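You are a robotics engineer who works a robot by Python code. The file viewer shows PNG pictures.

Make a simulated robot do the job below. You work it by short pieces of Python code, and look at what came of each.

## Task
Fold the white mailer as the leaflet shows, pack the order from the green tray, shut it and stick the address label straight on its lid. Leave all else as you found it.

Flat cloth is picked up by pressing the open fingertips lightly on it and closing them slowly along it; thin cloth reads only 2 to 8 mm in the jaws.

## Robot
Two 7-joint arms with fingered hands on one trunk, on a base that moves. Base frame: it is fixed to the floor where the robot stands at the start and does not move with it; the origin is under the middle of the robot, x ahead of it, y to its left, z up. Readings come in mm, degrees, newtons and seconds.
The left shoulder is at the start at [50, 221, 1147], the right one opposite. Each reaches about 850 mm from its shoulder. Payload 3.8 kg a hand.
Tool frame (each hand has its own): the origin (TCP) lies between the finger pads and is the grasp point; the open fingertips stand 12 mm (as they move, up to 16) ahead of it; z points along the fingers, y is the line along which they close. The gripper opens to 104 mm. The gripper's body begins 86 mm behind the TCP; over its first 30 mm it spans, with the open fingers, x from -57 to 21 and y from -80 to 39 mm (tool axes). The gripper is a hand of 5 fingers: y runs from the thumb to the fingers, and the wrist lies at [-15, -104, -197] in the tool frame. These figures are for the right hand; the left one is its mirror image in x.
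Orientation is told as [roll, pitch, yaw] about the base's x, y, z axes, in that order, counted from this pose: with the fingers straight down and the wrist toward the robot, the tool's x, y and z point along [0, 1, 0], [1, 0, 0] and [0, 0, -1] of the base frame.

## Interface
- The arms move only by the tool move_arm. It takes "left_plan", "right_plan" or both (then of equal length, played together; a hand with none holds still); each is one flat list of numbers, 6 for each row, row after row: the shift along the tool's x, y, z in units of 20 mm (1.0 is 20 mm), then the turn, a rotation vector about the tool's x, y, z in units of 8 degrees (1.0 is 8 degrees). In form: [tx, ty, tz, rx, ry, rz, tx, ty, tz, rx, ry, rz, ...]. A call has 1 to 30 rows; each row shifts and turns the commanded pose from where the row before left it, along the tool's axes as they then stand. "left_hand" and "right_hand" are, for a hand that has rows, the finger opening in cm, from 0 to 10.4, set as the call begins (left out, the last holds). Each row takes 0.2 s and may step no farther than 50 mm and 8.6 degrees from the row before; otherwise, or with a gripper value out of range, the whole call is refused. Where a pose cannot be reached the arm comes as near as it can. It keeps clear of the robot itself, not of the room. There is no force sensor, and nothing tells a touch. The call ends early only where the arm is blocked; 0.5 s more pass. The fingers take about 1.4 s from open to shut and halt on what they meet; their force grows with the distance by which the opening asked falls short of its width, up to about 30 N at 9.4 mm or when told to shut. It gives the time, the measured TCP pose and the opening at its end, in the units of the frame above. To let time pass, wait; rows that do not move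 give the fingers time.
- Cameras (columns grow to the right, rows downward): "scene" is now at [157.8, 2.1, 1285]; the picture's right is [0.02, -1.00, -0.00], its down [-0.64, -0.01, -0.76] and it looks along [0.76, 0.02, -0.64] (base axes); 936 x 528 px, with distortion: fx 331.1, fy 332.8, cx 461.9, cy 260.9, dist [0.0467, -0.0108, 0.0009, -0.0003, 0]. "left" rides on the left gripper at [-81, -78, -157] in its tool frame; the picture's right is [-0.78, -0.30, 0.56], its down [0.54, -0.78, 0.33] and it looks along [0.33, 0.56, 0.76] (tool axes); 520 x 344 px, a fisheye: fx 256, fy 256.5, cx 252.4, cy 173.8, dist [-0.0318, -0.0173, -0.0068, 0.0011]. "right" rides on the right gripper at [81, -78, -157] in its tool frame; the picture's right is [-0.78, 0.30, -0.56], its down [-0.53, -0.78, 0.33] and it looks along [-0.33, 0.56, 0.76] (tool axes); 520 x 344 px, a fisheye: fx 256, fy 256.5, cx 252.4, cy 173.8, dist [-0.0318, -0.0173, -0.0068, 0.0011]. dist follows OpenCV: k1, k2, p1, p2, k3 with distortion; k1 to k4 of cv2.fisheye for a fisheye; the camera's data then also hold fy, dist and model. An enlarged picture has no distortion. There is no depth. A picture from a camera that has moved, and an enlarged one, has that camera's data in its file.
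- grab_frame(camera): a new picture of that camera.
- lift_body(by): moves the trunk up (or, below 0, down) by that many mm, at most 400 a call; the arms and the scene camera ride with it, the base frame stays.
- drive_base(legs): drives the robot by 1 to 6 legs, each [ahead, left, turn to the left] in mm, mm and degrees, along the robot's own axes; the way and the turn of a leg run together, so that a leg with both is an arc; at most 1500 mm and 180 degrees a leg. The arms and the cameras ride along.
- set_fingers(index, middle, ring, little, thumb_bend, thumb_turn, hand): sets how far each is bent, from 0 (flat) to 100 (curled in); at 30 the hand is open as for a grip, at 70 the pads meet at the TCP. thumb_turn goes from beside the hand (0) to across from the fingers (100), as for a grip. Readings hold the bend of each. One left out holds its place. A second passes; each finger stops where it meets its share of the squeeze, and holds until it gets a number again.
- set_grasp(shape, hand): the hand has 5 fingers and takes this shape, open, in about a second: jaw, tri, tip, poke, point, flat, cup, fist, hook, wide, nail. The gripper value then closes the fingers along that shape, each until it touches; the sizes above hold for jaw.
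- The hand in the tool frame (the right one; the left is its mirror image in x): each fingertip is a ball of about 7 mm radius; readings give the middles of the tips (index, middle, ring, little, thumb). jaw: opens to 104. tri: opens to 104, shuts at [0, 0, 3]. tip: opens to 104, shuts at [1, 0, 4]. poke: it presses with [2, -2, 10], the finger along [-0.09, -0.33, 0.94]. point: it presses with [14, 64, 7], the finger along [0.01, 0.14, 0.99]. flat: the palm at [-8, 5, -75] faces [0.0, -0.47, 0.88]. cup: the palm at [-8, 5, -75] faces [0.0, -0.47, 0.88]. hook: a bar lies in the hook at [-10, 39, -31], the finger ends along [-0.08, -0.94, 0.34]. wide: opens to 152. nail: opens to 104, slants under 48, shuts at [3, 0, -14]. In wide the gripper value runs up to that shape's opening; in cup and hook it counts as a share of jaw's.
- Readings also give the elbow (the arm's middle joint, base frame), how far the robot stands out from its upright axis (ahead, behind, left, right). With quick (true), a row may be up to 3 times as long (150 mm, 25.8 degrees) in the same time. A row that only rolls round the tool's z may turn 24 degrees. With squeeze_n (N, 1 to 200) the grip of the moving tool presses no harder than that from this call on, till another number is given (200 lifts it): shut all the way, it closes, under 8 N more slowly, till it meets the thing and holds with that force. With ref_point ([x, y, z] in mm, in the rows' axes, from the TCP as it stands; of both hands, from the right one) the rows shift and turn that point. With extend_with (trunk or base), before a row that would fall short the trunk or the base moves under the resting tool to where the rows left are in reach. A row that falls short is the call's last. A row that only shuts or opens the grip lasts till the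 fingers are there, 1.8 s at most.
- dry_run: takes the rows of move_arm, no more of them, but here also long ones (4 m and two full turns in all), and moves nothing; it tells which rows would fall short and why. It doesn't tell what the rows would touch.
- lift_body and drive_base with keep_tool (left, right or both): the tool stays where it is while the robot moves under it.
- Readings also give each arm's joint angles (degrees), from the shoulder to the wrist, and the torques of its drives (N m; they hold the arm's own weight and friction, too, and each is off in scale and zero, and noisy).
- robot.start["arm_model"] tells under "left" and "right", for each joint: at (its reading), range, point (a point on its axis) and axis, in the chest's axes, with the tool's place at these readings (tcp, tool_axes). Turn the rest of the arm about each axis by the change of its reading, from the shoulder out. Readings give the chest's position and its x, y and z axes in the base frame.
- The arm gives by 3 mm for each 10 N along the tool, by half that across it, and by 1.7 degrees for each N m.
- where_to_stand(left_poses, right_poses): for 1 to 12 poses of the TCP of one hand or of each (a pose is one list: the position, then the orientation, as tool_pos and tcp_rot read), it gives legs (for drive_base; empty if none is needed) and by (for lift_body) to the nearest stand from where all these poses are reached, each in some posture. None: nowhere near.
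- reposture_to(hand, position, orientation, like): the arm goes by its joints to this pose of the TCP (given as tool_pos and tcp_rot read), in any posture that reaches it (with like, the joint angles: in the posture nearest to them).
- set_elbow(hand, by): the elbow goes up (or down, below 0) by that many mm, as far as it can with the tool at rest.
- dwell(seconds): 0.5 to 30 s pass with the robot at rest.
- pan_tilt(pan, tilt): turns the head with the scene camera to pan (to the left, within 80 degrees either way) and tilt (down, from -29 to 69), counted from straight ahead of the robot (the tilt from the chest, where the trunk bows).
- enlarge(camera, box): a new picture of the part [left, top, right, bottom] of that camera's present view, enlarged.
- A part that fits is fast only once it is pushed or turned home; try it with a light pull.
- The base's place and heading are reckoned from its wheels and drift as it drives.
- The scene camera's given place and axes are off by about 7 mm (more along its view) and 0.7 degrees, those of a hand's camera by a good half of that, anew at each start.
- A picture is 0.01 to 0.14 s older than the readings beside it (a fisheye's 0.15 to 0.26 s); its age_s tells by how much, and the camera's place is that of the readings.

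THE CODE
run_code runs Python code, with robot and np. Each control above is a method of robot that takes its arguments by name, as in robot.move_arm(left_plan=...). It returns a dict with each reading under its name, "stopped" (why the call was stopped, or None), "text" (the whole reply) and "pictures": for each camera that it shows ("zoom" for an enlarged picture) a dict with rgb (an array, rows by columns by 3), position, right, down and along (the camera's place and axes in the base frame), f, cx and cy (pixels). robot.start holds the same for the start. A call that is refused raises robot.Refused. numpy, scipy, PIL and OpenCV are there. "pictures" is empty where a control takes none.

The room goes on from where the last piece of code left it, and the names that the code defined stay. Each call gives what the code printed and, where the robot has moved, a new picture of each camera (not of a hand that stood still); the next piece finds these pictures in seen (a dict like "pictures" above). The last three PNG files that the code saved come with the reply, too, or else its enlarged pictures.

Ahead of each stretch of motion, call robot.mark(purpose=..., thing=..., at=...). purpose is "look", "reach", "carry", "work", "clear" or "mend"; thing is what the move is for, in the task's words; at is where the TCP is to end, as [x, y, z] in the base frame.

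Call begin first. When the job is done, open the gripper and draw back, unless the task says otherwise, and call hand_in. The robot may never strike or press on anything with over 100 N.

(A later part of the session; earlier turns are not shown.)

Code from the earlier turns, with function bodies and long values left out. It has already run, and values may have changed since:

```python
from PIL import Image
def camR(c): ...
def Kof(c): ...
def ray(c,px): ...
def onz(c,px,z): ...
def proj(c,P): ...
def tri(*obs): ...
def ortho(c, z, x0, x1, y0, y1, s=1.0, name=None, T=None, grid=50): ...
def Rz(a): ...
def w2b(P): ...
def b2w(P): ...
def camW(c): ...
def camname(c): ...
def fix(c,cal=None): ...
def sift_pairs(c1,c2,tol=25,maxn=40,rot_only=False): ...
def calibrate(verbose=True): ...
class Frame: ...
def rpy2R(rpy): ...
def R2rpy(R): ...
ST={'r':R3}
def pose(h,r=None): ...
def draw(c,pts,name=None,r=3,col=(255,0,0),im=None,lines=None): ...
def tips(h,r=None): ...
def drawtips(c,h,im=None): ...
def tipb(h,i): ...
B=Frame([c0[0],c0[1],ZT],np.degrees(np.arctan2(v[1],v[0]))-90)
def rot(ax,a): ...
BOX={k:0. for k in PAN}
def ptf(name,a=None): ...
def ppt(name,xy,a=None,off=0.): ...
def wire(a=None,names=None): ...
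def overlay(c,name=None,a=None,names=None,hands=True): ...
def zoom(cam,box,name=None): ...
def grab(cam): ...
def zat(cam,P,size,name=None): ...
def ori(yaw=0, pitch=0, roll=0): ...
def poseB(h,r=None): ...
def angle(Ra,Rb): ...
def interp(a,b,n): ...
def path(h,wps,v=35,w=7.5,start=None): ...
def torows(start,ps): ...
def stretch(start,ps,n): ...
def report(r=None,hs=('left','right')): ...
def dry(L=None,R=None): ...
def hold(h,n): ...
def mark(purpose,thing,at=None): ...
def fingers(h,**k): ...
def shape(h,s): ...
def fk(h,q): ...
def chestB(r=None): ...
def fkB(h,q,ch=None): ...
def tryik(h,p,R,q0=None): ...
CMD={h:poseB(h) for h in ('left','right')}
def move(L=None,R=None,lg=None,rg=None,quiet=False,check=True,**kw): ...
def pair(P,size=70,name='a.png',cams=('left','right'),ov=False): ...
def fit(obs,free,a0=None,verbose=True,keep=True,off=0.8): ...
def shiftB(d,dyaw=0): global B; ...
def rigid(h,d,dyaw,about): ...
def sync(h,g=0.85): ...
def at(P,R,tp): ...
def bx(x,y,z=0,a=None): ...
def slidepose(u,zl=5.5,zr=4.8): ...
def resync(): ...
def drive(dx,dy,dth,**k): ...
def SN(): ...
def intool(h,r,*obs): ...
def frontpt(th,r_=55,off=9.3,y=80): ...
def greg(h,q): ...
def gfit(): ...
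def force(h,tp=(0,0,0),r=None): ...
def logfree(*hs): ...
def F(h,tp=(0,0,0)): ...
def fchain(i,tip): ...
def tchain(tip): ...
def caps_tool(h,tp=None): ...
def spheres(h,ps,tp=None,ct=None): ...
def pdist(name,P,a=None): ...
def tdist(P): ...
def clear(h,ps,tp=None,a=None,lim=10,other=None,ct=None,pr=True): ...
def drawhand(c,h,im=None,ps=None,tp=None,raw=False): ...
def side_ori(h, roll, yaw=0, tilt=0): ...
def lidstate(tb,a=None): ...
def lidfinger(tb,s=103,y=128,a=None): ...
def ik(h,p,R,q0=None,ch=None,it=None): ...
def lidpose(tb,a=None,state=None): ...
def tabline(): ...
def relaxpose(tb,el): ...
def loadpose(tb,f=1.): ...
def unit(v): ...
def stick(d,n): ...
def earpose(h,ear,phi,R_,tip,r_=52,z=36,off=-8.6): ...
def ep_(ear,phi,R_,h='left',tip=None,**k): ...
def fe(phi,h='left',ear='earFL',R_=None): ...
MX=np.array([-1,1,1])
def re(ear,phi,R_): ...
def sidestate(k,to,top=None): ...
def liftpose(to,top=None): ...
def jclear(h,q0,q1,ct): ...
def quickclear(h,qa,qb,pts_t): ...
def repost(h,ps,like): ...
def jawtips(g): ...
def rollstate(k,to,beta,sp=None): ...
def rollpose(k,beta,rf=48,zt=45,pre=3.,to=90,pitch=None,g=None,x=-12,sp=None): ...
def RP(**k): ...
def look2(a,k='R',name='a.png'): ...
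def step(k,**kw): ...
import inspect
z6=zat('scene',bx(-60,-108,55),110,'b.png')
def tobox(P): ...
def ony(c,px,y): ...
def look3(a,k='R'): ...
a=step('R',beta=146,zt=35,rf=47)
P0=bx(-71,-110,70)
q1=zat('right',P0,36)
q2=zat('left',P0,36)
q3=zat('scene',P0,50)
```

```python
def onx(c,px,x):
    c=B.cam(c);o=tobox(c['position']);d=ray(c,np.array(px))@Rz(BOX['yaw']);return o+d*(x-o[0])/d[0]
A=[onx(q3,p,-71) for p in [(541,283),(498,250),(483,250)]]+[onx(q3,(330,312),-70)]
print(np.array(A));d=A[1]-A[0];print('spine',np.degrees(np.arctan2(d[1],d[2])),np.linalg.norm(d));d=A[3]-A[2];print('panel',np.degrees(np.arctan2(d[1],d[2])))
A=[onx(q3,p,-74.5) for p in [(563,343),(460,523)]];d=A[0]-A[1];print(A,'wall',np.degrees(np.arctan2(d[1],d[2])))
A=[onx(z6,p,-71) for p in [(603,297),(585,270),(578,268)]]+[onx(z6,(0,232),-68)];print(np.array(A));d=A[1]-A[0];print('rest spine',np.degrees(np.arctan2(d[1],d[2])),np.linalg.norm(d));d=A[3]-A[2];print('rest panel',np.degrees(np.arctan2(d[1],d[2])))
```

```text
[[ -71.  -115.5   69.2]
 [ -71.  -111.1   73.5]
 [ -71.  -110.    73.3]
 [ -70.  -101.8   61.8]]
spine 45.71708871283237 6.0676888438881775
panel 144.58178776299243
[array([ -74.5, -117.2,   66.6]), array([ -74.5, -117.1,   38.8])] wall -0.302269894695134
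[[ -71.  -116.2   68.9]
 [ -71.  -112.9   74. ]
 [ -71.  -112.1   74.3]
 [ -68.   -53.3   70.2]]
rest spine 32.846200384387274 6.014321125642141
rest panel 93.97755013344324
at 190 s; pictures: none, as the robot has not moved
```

```python
print(CMD['left'][0],R2rpy(CMD['left'][1]) if True else '',ST['r']['left_joint angles'])
aS=rollstate('R',90,126,sp=42)
def earpinch(back,roll=25,up=38,al=47,dz=0,dx=0):
    a=dict(aS);a['back']=back
    P=ppt('earBL',(73.5+up,112+al),a)
    R_=rot((0,1,0),-(roll))@ori(-90+BOX['yaw']+4,0)
    return (P+np.array([dx,0,dz]),R_),a
for roll in (20,25,30):
    ps,a=earpinch(80.4,roll);print(roll,ps[0],ps[1][:,2]);clear('left',ps,jawtips(36)*MX,a,lim=12)
    ps,a=earpinch(91,roll-10);print('  ',ps[0]);clear('left',ps,jawtips(2)*MX,a,lim=12)
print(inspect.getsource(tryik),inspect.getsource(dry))
```

```text
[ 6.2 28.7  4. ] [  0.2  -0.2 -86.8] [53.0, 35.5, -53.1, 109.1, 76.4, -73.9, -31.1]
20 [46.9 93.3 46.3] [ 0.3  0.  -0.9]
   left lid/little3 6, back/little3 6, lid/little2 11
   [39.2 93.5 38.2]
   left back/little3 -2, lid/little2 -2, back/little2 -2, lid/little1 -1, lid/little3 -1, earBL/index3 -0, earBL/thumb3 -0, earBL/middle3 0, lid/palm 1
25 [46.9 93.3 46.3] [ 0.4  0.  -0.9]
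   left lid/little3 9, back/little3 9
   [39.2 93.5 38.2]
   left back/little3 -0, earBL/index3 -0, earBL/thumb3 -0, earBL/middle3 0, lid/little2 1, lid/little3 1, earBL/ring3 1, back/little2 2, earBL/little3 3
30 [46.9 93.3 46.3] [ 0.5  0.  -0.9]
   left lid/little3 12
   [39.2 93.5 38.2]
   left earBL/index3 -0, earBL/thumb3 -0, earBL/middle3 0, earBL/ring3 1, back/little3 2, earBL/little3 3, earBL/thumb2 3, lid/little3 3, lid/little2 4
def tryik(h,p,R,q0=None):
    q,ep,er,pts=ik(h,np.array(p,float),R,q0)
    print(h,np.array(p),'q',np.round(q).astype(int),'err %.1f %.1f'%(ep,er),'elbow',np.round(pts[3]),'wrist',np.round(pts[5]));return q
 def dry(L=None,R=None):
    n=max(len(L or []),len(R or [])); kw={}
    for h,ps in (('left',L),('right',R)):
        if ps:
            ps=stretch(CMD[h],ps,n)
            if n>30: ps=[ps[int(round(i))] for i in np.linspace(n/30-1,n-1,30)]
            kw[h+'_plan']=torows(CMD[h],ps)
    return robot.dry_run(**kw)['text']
at 190 s; pictures: none, as the robot has not moved
```

```python
pe,a=earpinch(80.4,32,up=34,al=51);pe2,a2=earpinch(91,29,up=34,al=51)
print(pe[0],pe2[0]);clear('left',pe2,jawtips(2)*MX,a2,lim=8)
Rl=CMD['left'][1]
W=[(np.array([6,34,45.]),Rl),(np.array([16,52,88.]),interp((pe[0],Rl),pe,2)[0][1]),(np.array([28,88,84.]),pe[1]),pe]
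PL=path('left',W,v=25,w=7.5)
oth=spheres('right',poseB('right'))
q=ST['r']['left_joint angles']
for ps in PL:
    q=tryik('left',ps[0],ps[1],q);clear('left',ps,jawtips(44)*MX,aS,lim=8,other=oth)
print(dry(L=PL))
```

```text
[42.3 93.  43. ] [35.3 93.3 34.1]
   left earBL/thumb3 -0, earBL/index3 -0, earBL/middle3 0, earBL/ring3 1, earBL/little3 2, earBL/thumb2 3
left [ 6.1 31.3 24.5] q [ 55  36 -54 109  78 -74 -30] err 0.0 0.0 elbow [-183.  388.  142.] wrist [ 15. 137. 221.]
   left 
left [ 6. 34. 45.] q [ 58  37 -54 110  81 -75 -29] err 0.0 0.0 elbow [-178.  392.  153.] wrist [ 14. 140. 242.]
   left 
left [ 9.3 40.  59.3] q [ 59  40 -54 114  79 -73 -29] err 0.0 0.0 elbow [-181.  404.  162.] wrist [ -0. 145. 256.]
   left 
left [12.7 46.  73.7] q [ 60  42 -54 118  77 -71 -29] err 0.0 0.0 elbow [-186.  415.  170.] wrist [-15. 151. 269.]
   left 
left [16. 52. 88.] q [ 60  45 -53 122  74 -69 -29] err 0.0 0.0 elbow [-191.  425.  178.] wrist [-29. 157. 280.]
   left 
left [20.  64.  86.7] q [ 59  49 -53 125  71 -65 -31] err 0.0 0.0 elbow [-206.  439.  181.] wrist [-42. 169. 274.]
   left 
left [24.  76.  85.3] q [ 56  53 -53 128  68 -61 -33] err 0.0 0.0 elbow [-221.  453.  184.] wrist [-55. 181. 266.]
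   left 
left [28. 88. 84.] q [ 54  57 -52 131  64 -56 -35] err 0.0 0.0 elbow [-238.  466.  188.] wrist [-67. 193. 257.]
   left 
left [35.1 90.5 63.5] q [ 52  57 -53 129  63 -54 -37] err 0.0 0.0 elbow [-241.  465.  182.] wrist [-60. 195. 237.]
   left 
left [42.3 93.  43. ] q [ 51  56 -55 126  62 -51 -39] err 0.0 0.0 elbow [-244.  463.  177.] wrist [-53. 198. 216.]
   left 
every row is in reach
left fingertips at the last pose, as now bent (base frame): [[658.0, 1023.0, 888.0], [671.0, 1018.0, 897.0], [682.0, 1014.0, 907.0], [687.0, 1009.0, 927.0], [689.0, 1090.0, 890.0]]
at 190 s; pictures: scene
```

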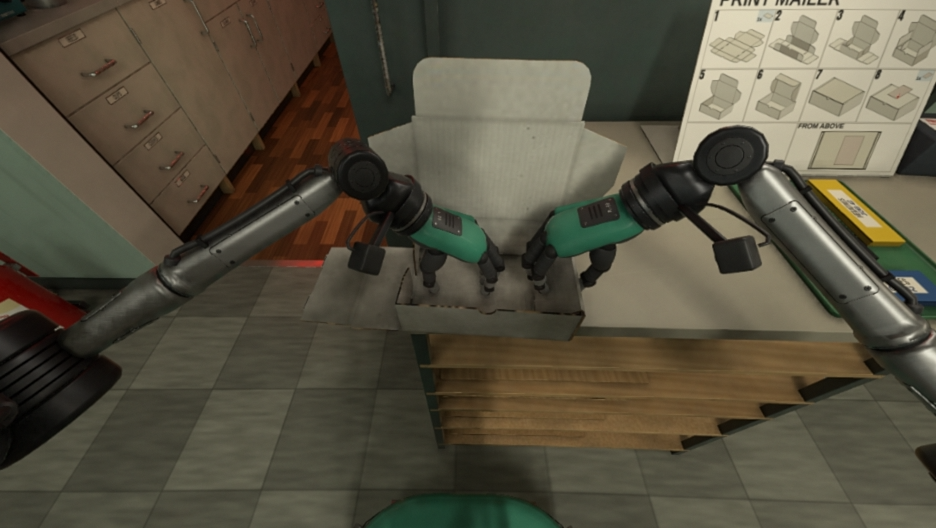

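```python
mark('reach','mailer left back ear (to draw the back wall upright)',pe[0])
move(L=PL,lg=4.4,quiet=True);print(poseB('left')[0],force('left'),force('right'),poseB('right')[0]-CMD['right'][0])
```

```text
[41.3 92.9 41.4] [-0.2  0.3  0.6] [ 1.8 -3.4 -9.6] [-1.   1.3  3.1]
at 193 s; pictures: scene, left
```

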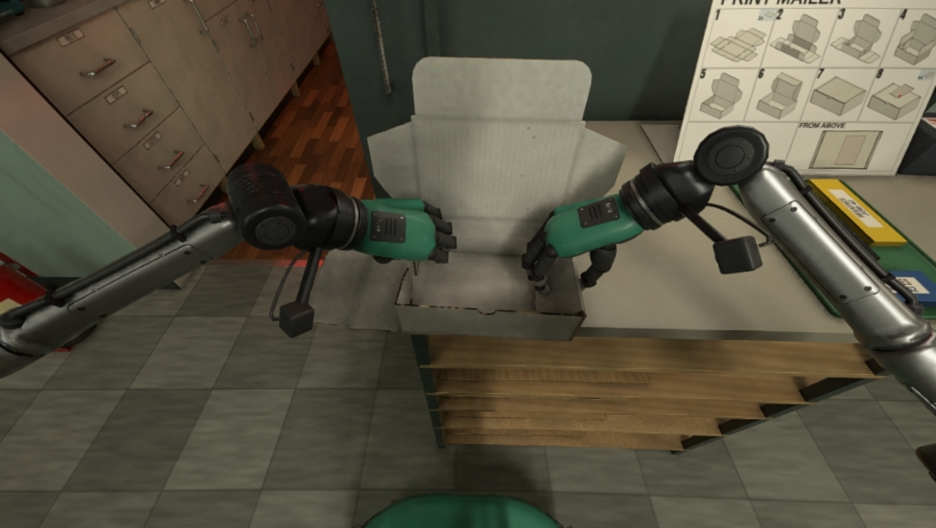

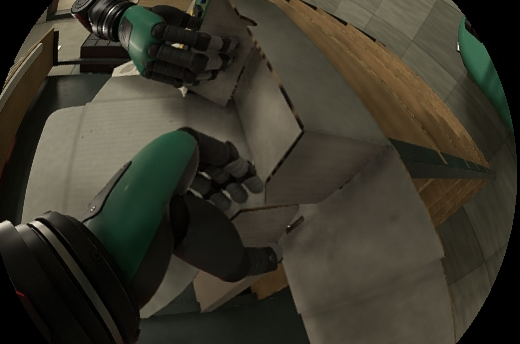

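```python
zA=zat('left',pe[0],130);zC=zat('scene',bx(0,60,45),300)
overlay(zA,'a.png',aS);overlay(zC,'b.png',rollstate('R',90,140,sp=46))
```

```text
at 193 s; pictures: a.png, b.png
```

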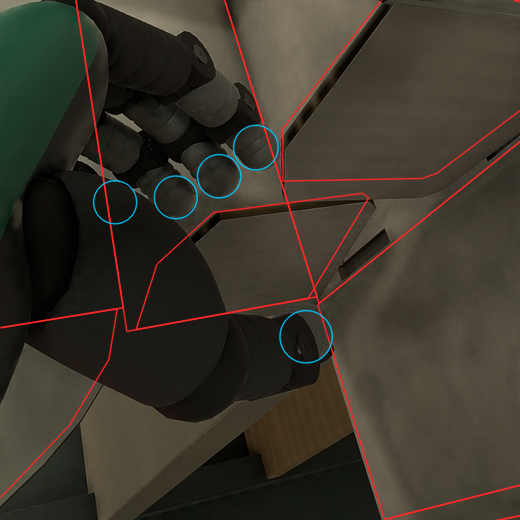

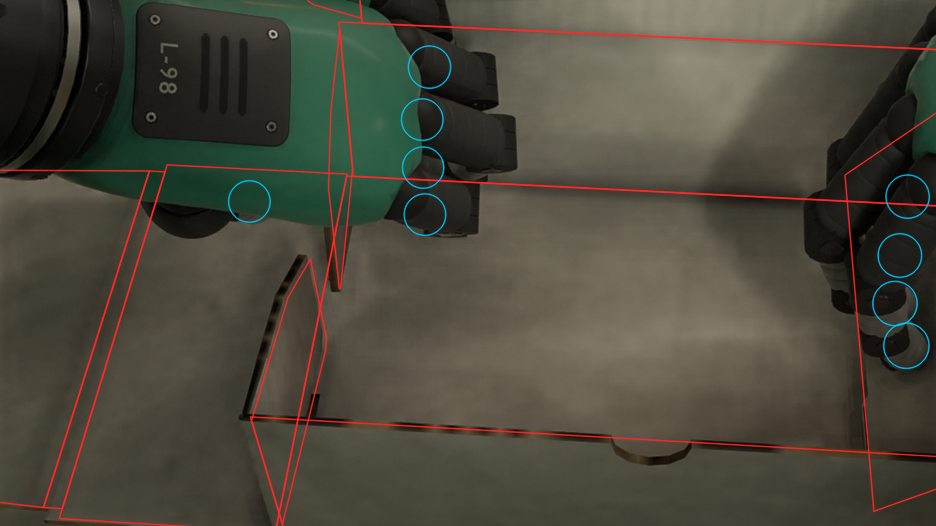

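```python
mark('work','mailer back wall (held upright by its left ear)',pe2[0])
r=robot.move_arm(left_plan=[0]*6,left_hand=0,squeeze_n=15);ST['r']=r;print(r['left_finger_gap'],r['left_fingertips'],force('left'))
psR,g,a,_=rollpose('R',beta=134,zt=39,rf=47,sp=46)
pm,_=earpinch(84,31,up=34,al=51);pe3,_=earpinch(91,29,up=34,al=51,dz=-3)
move(L=[CMD['left'],pm,pe2,pe3],R=[psR]*4,quiet=True)
print('L err',poseB('left')[0]-CMD['left'][0],force('left'),'R err',poseB('right')[0]-CMD['right'][0],force('right'),ST['r']['right_finger_gap'])
```

```text
0.1 [[-10.0, 2.6, 3.9], [10.8, 4.2, 1.7], [26.8, 4.2, 0.4], [43.4, 2.6, -11.9], [-0.5, -8.9, 3.7]] [-2.2  0.2  0.4]
L err [-1.1  1.6  0.5] [-3.2 -0.3 -5.3] R err [-1.2  0.9 -1.3] [-0.3 -0.6 -0.4] 28.1
at 197 s; pictures: scene, right, left
```

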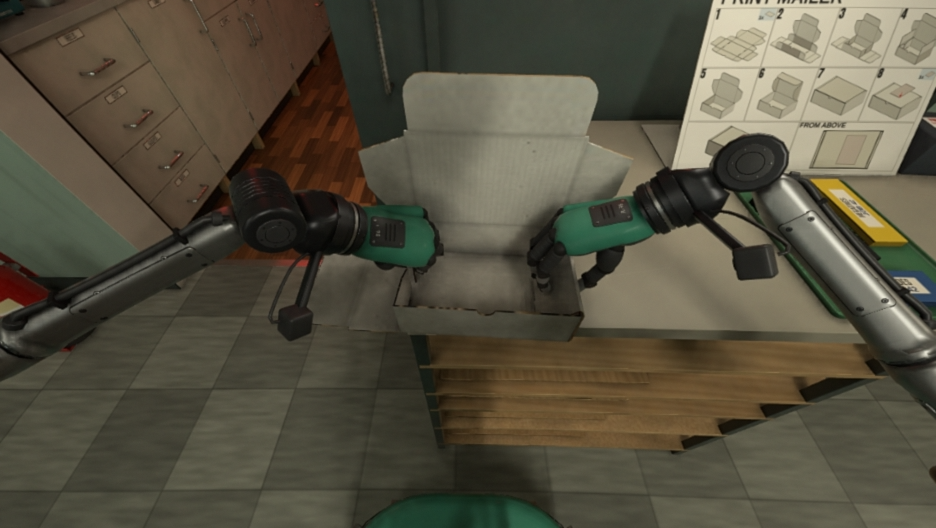

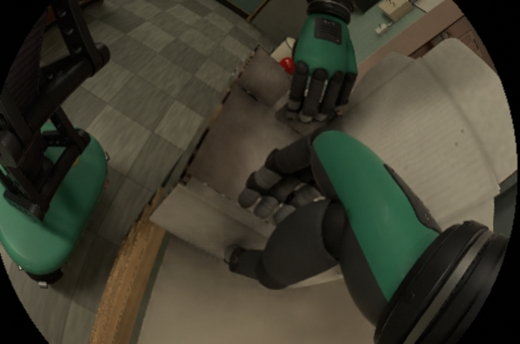

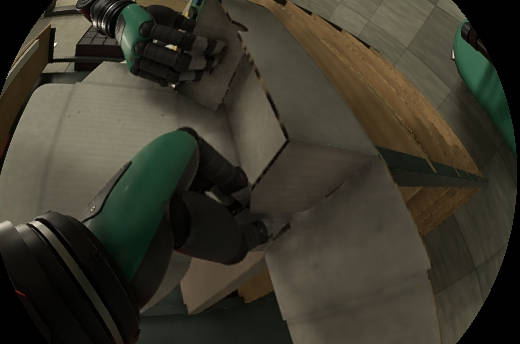

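```python
aT=rollstate('R',90,145,sp=55);aT['back']=89
zC=zat('scene',bx(30,0,120),640);overlay(zC,'a.png',aT,hands=False)
q3=zat('scene',bx(-71,-110,70),50,'b.png');zA=zat('left',bx(20,-100,40),220,'c.png')
```

```text
at 197 s; pictures: a.png, b.png, c.png
```

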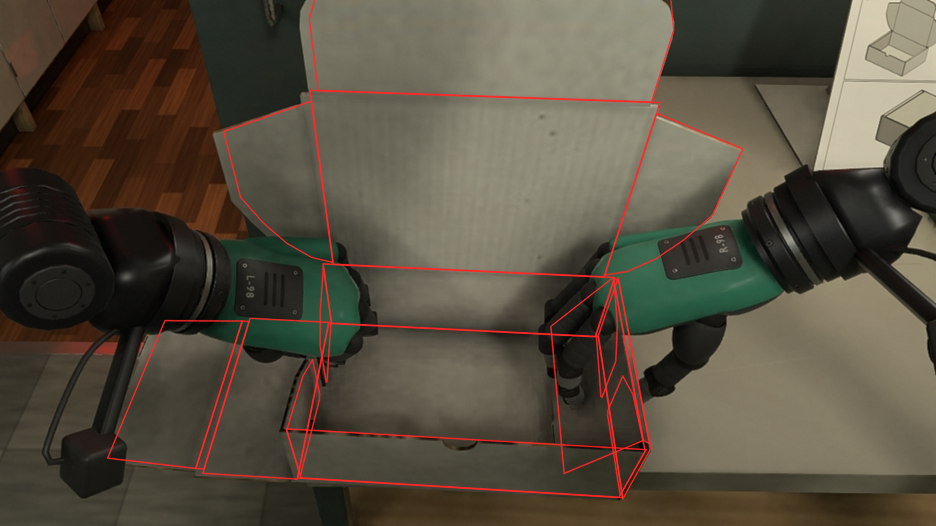

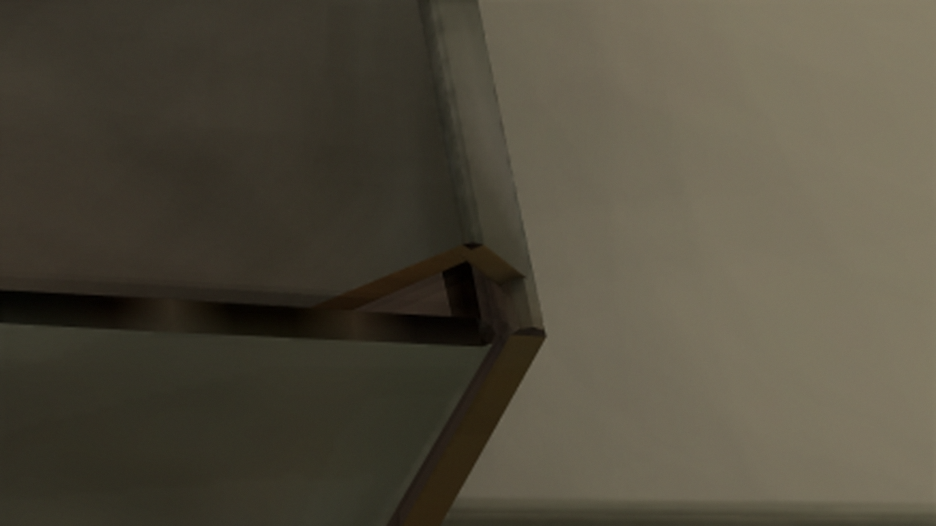

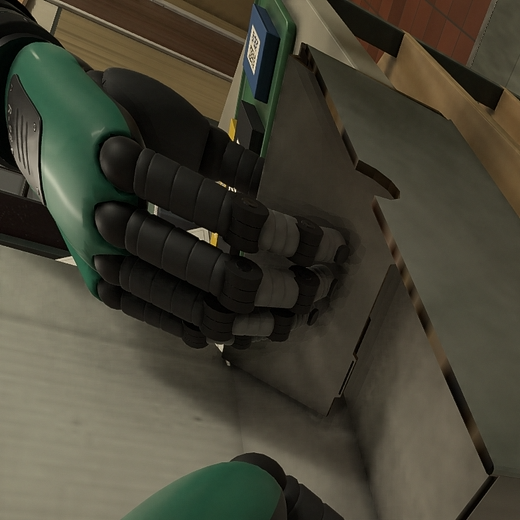

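```python
BOX['back']=89.5
mark('work','mailer right inner side panel',rollpose('R',beta=162,zt=33,rf=44)[0][0])
a=step('R',beta=160,zt=33,rf=44)
print(ST['r']['right_fingertips'],force('left'))
```

```text
160 g 20 gap 16.2 err [-2.3 -1.3  1.8] F [ 1.9  4.1 -6.9]
[[5.4, 9.3, 2.1], [-10.9, 7.7, 2.0], [-27.3, 16.1, -1.5], [-43.3, 11.3, -11.8], [1.0, -12.7, 0.4]] [-2.2 -3.2 -6.2]
at 198 s; pictures: scene, right
```

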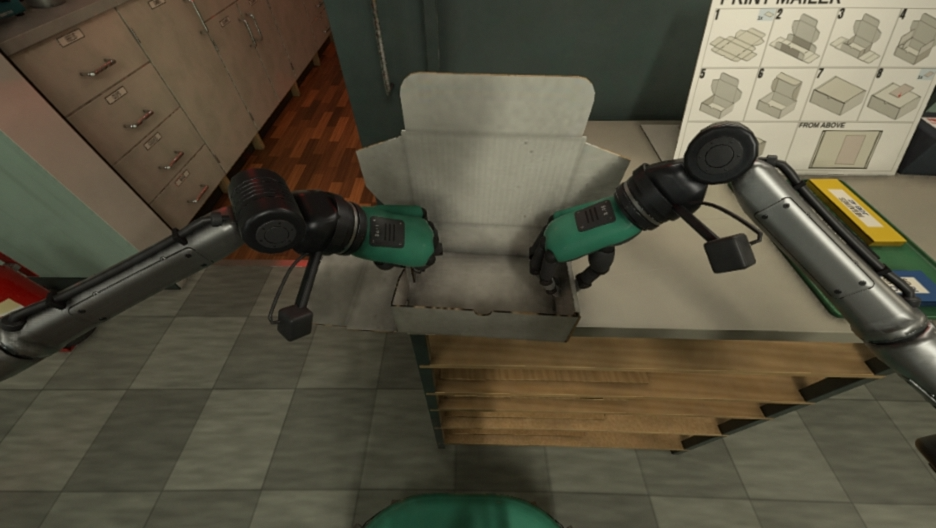

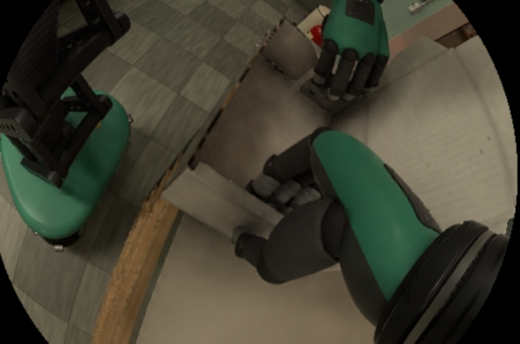

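```python
q3=zat('scene',bx(-71,-110,70),50,'b.png');zA=zat('left',bx(10,-100,30),190);zC=zat('scene',bx(0,-90,45),260);overlay(zC,'a.png',a);Image.fromarray(zA['rgb']).resize((900,900)).save('c.png')
```

```text
at 199 s; pictures: b.png, a.png, c.png
```

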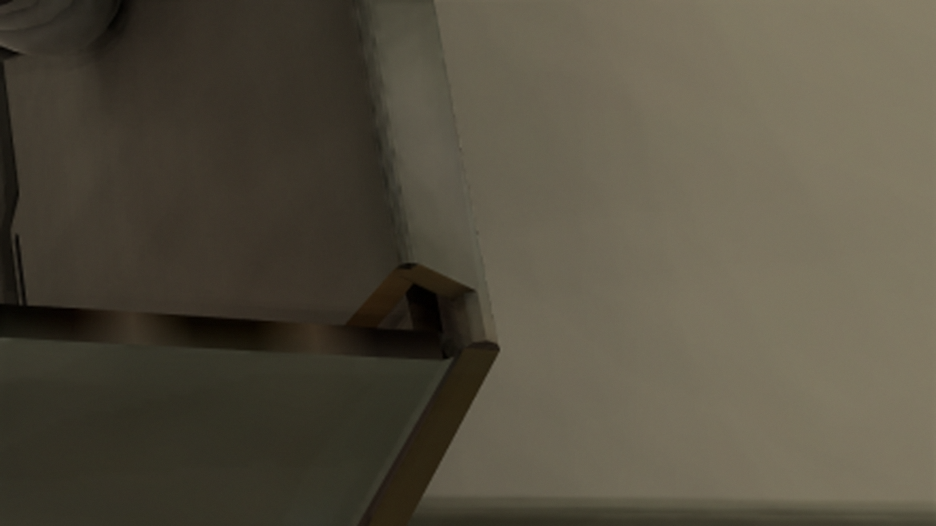

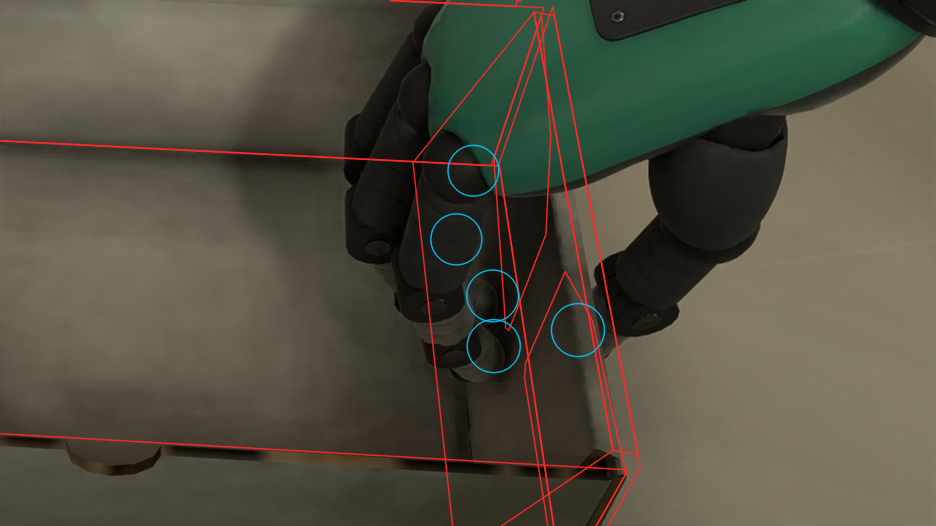

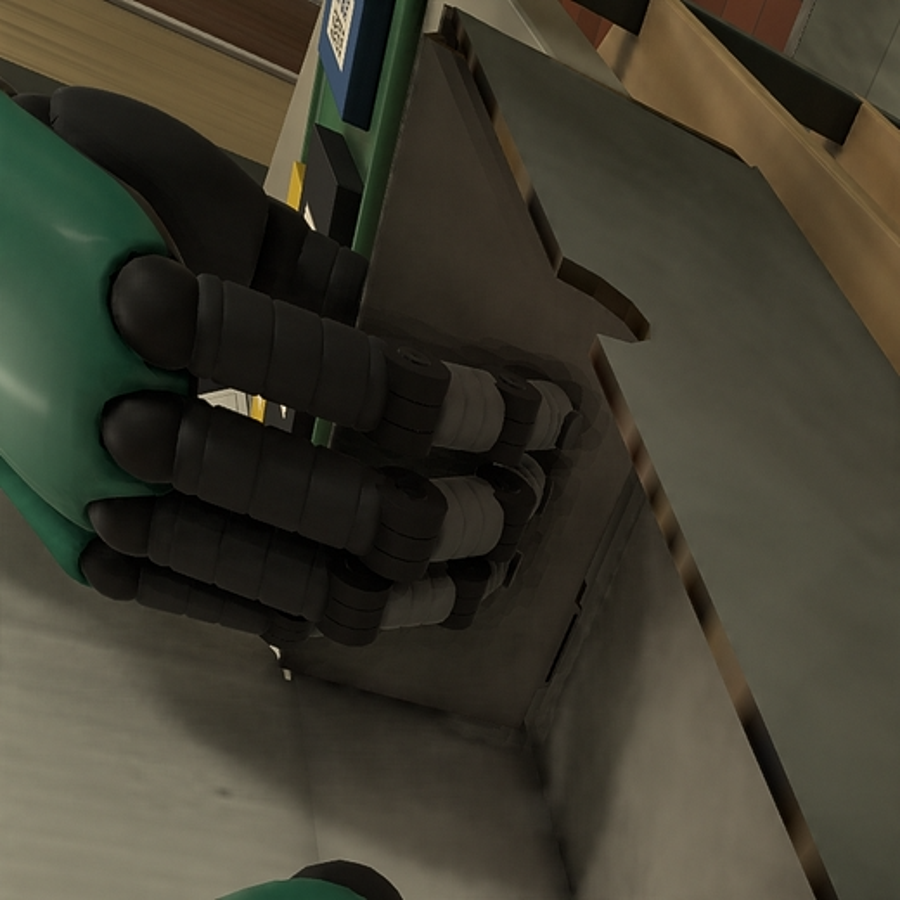

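```python
BOX['y']+=2.5
psR,g,a,pt=rollpose('R',beta=180,zt=30,rf=39,pre=1);print(psR[0],g,pt,CMD['right'][0],poseB('right')[0])
mark('work','mailer right inner side panel (tabs into slots)',psR[0])
move(R=path('right',[psR],v=4)+[psR]*3,rg=0.3,squeeze_n=25,quiet=True)
print(ST['r']['right_finger_gap'],ST['r']['right_fingertips'],poseB('right')[0]-CMD['right'][0],force('right'),force('left'))
```

```text
[  -6.4 -120.7   34.7] 7.6055796622180765 -1.2787113070497997 [  -6.1 -114.8   37. ] [  -8.5 -116.1   38.8]
7.9 [[5.8, 8.2, 4.1], [-11.0, 8.9, 3.4], [-26.0, 10.4, -1.2], [-41.8, 7.6, -12.7], [1.7, -9.8, 0.8]] [-1.7  2.   0.7] [-0.3 -4.2 -3.7] [-0.1  1.4 -3.3]
at 201 s; pictures: scene, right
```

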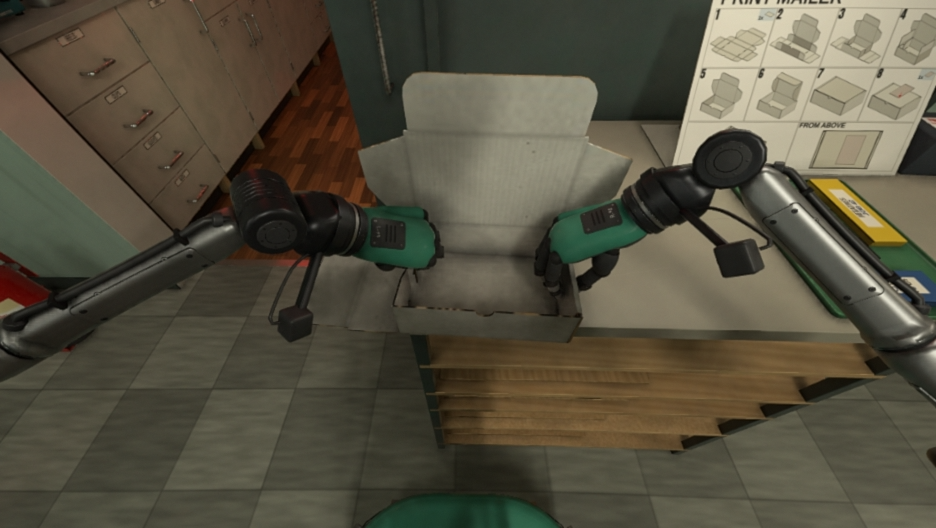

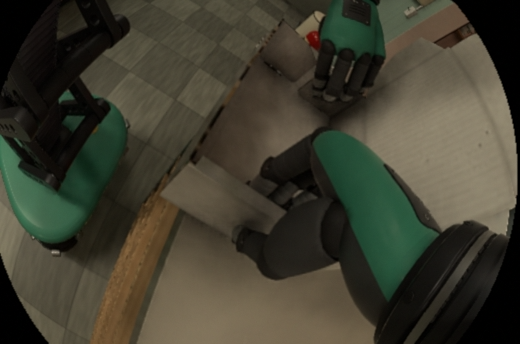

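```python
q3=zat('scene',bx(-71,-110,70),50,'b.png');zA=zat('left',bx(35,-108,10),90);zC=zat('scene',bx(0,-100,25),170,'a.png');Image.fromarray(zA['rgb']).resize((900,900)).save('c.png')
```

```text
at 201 s; pictures: b.png, a.png, c.png
```

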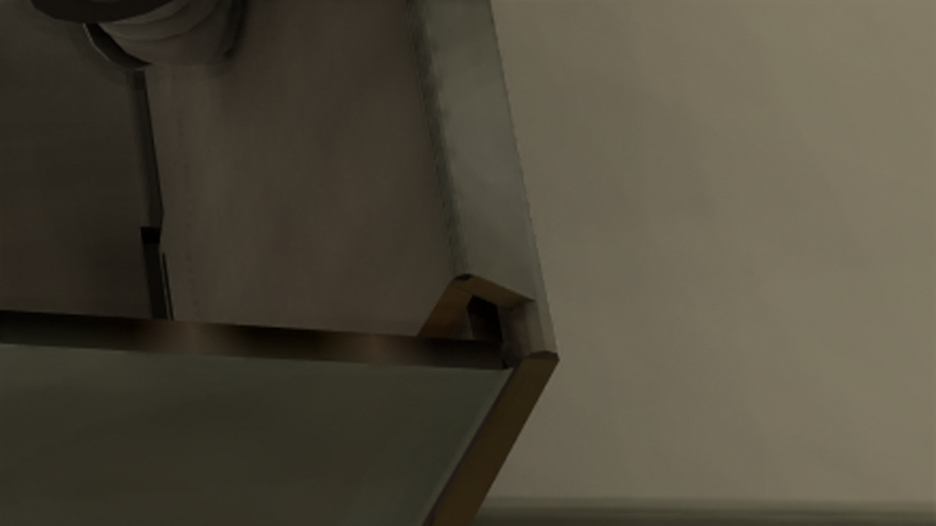

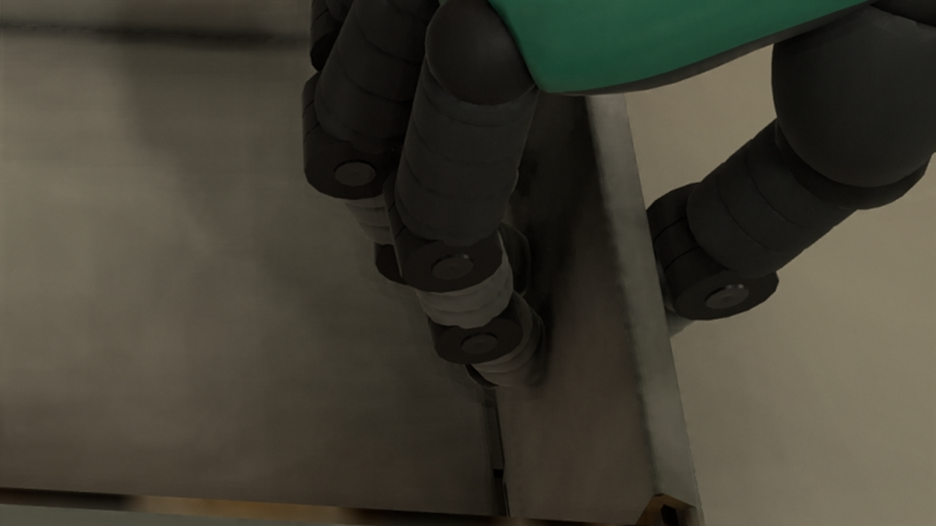

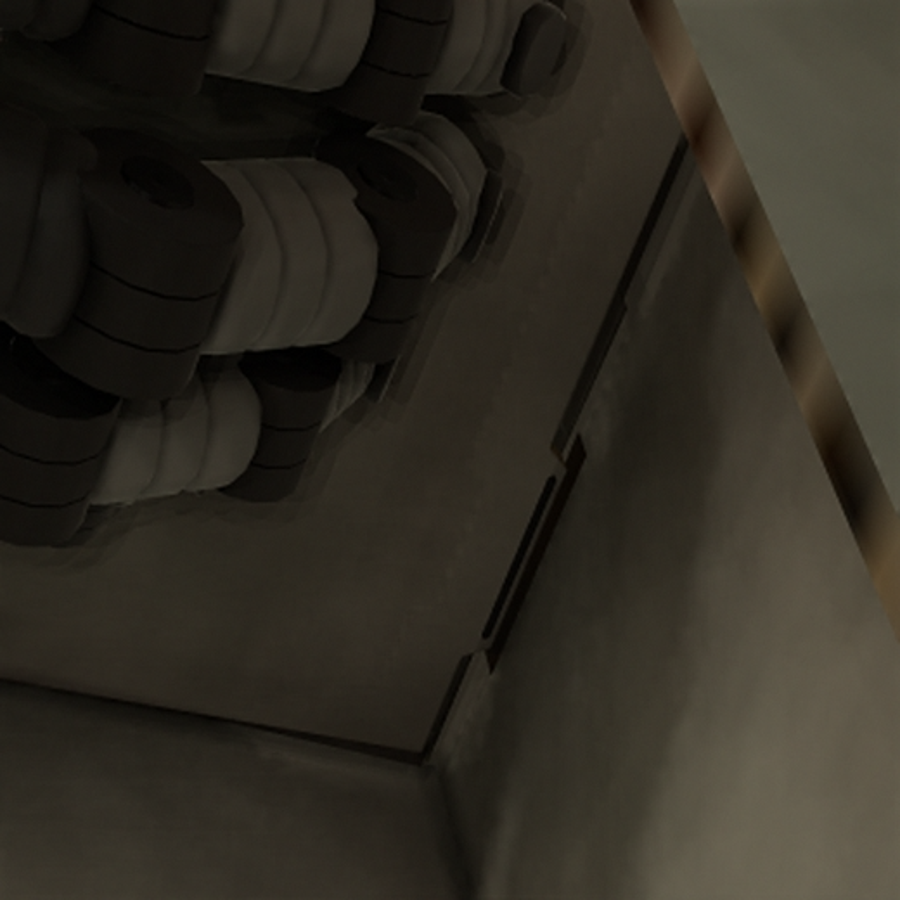

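```python
A=[onx(q3,p,-71) for p in [(534,301),(470,274),(456,277)]]+[onx(q3,(418,335),-70.5)]
print(np.array(A));d=A[1]-A[0];print('spine',np.degrees(np.arctan2(d[1],d[2])),np.linalg.norm(d));d=A[3]-A[2];print('panel',np.degrees(np.arctan2(d[1],d[2])))
def bright(im,gain=2.2,size=None):
    im=np.clip(im.astype(float)*gain,0,255).astype(np.uint8);im=Image.fromarray(im);return im.resize(size,Image.LANCZOS) if size else im
zA=zat('left',bx(40,-106,4),50);bright(zA['rgb'],3,(1040,1040)).save('a.png')
zC=zat('scene',bx(-22,-106,4),50);bright(zC['rgb'],3).save('b.png')
```

```text
[[ -71.  -115.4   66. ]
 [ -71.  -109.8   69.3]
 [ -71.  -108.9   68.8]
 [ -70.5 -108.6   59.3]]
spine 59.65905603937694 6.514693734647719
panel 178.22492560393047
at 201 s; pictures: a.png, b.png
```

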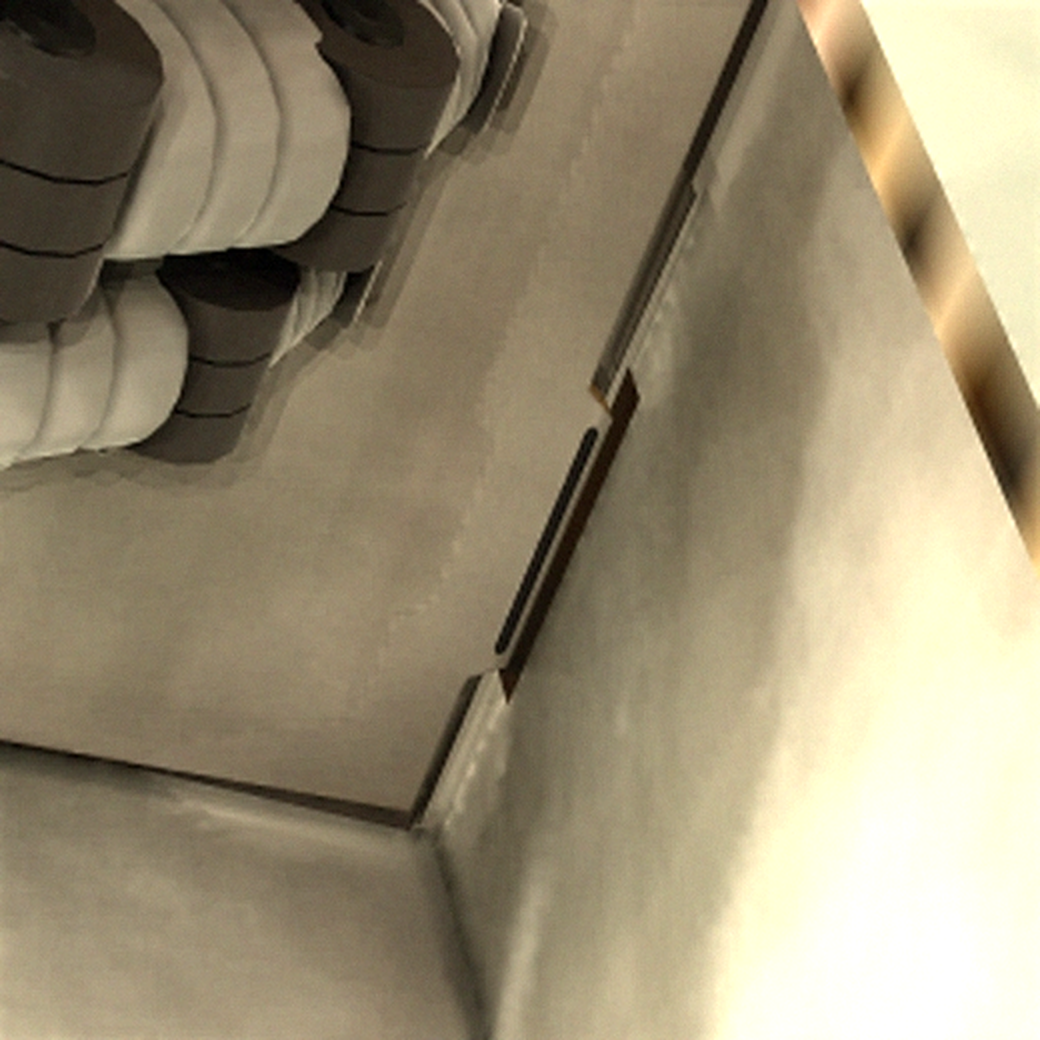

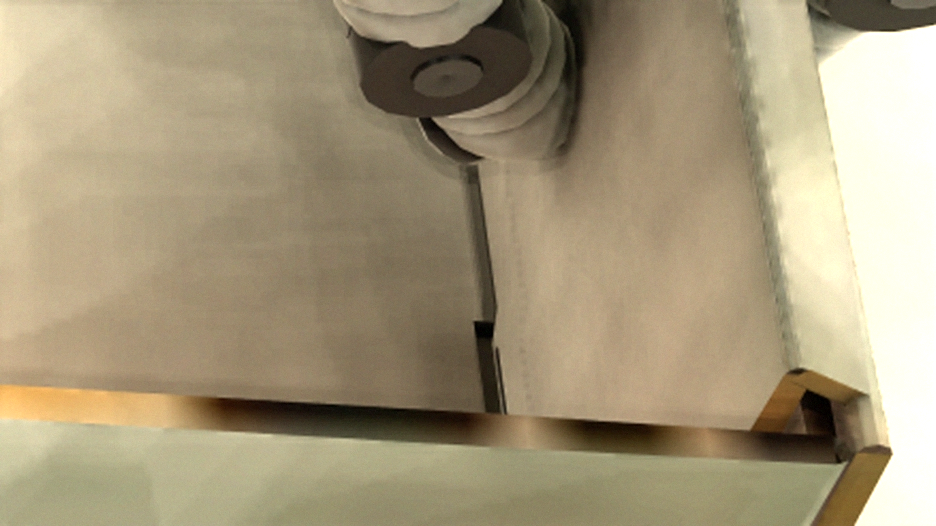

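```python
p0,R0c=CMD['right']
mark('work','mailer right inner side panel (tabs into slots)',p0+[0,1.5,-4])
move(R=[(p0+np.array([0,1.5,-d]),R0c) for d in (0,3,7,11,15)],rg=0,squeeze_n=30,quiet=True)
print(ST['r']['right_finger_gap'],ST['r']['right_fingertips'],poseB('right')[0],poseB('right')[0]-CMD['right'][0],force('right'),force('left'))
```

```text
5.0 [[7.6, 4.9, 3.0], [-10.6, 7.7, 2.7], [-27.1, 8.8, -2.2], [-41.9, 6.1, -11.2], [1.4, -10.4, 2.0]] [  -8.6 -118.2   33.9] [-2.2  0.9 14.2] [  1.5   2.5 -33.2] [-3.8  0.9 -2.5]
at 202 s; pictures: scene
```

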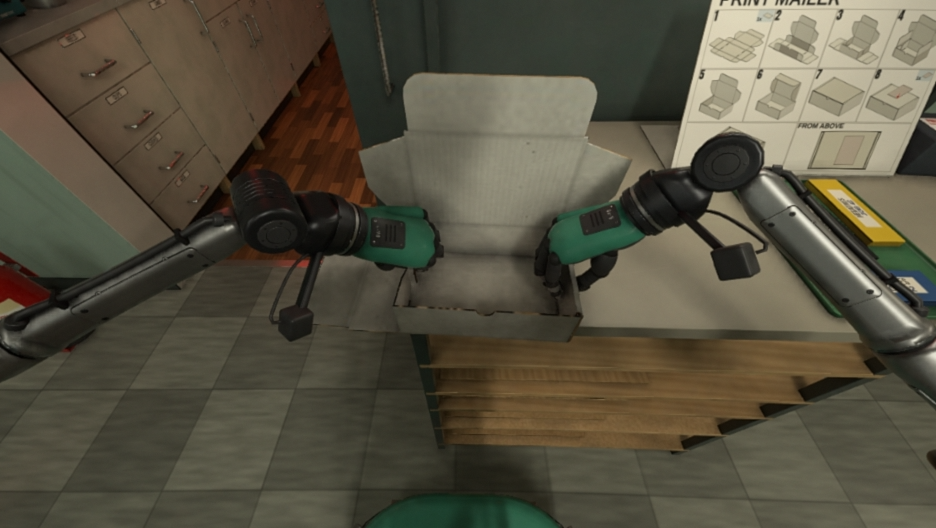

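```python
zA=zat('left',bx(40,-106,4),50);bright(zA['rgb'],3,(1040,1040)).save('a.png')
zC=zat('scene',bx(-22,-106,4),60);bright(zC['rgb'],3).save('b.png')
```

```text
at 202 s; pictures: a.png, b.png
```

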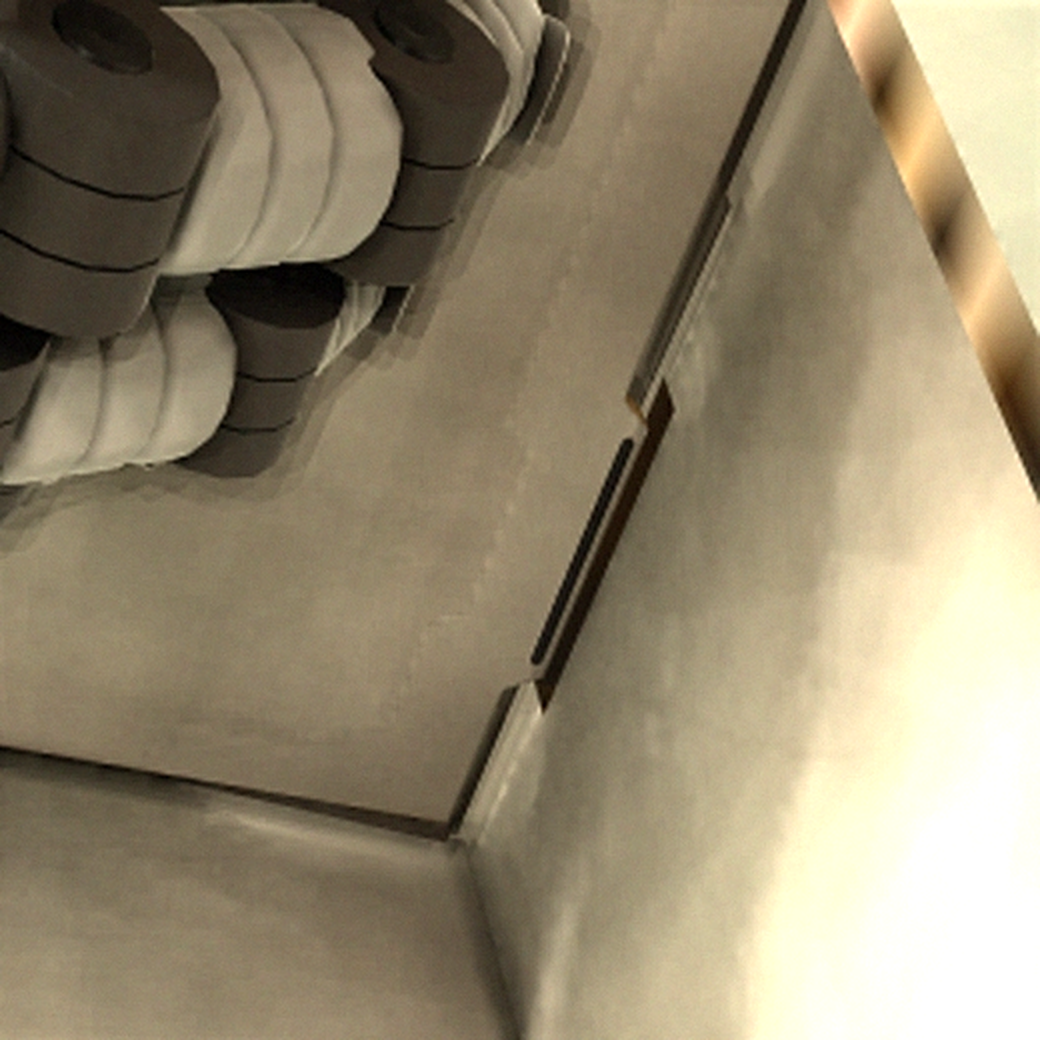

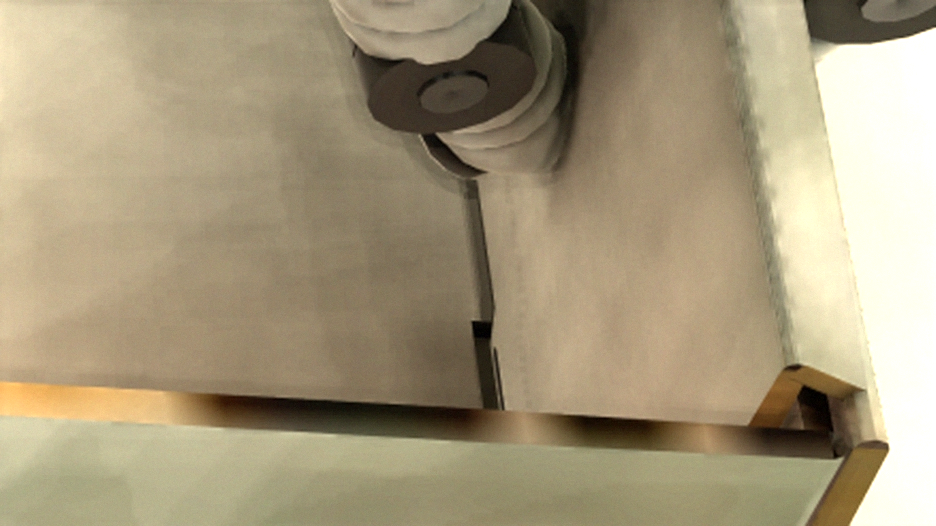

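```python
mark('clear','mailer right side wall',p0+[0,1.5,2])
move(R=[(p0+np.array([0,1.5,-d]),R0c) for d in (7,0)],quiet=True)
move(R=[(p0+np.array([0,3,2]),R0c)]*3,rg=3.0,quiet=True)
print(ST['r']['right_finger_gap'],ST['r']['right_fingertips'],poseB('right')[0],force('right'),force('left'))
```

```text
34.5 [[5.9, 25.5, 2.7], [-11.3, 23.8, 3.0], [-28.0, 21.6, -0.2], [-43.3, 22.5, -12.4], [-0.2, -24.2, 2.2]] [  -8.3 -116.9   36.2] [ 0.   0.3 -1.6] [ 0.5  0.1 -4.6]
at 204 s; pictures: scene, right
```

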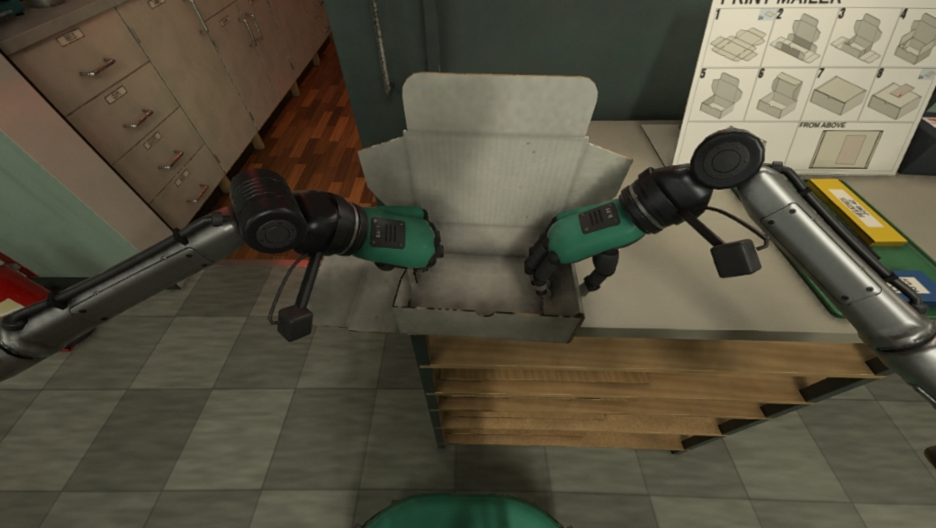

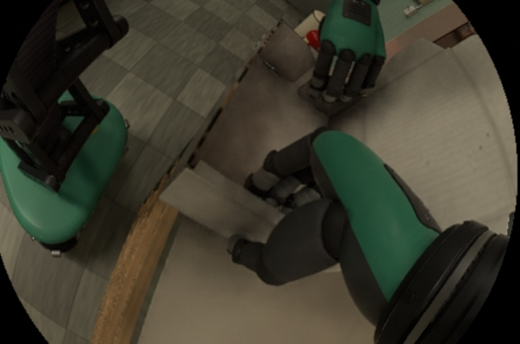

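```python
zA=zat('left',bx(40,-106,4),50);bright(zA['rgb'],3,(1040,1040)).save('a.png')
zC=zat('scene',bx(-22,-106,4),90);bright(zC['rgb'],3).save('b.png')
```

```text
at 204 s; pictures: a.png, b.png
```

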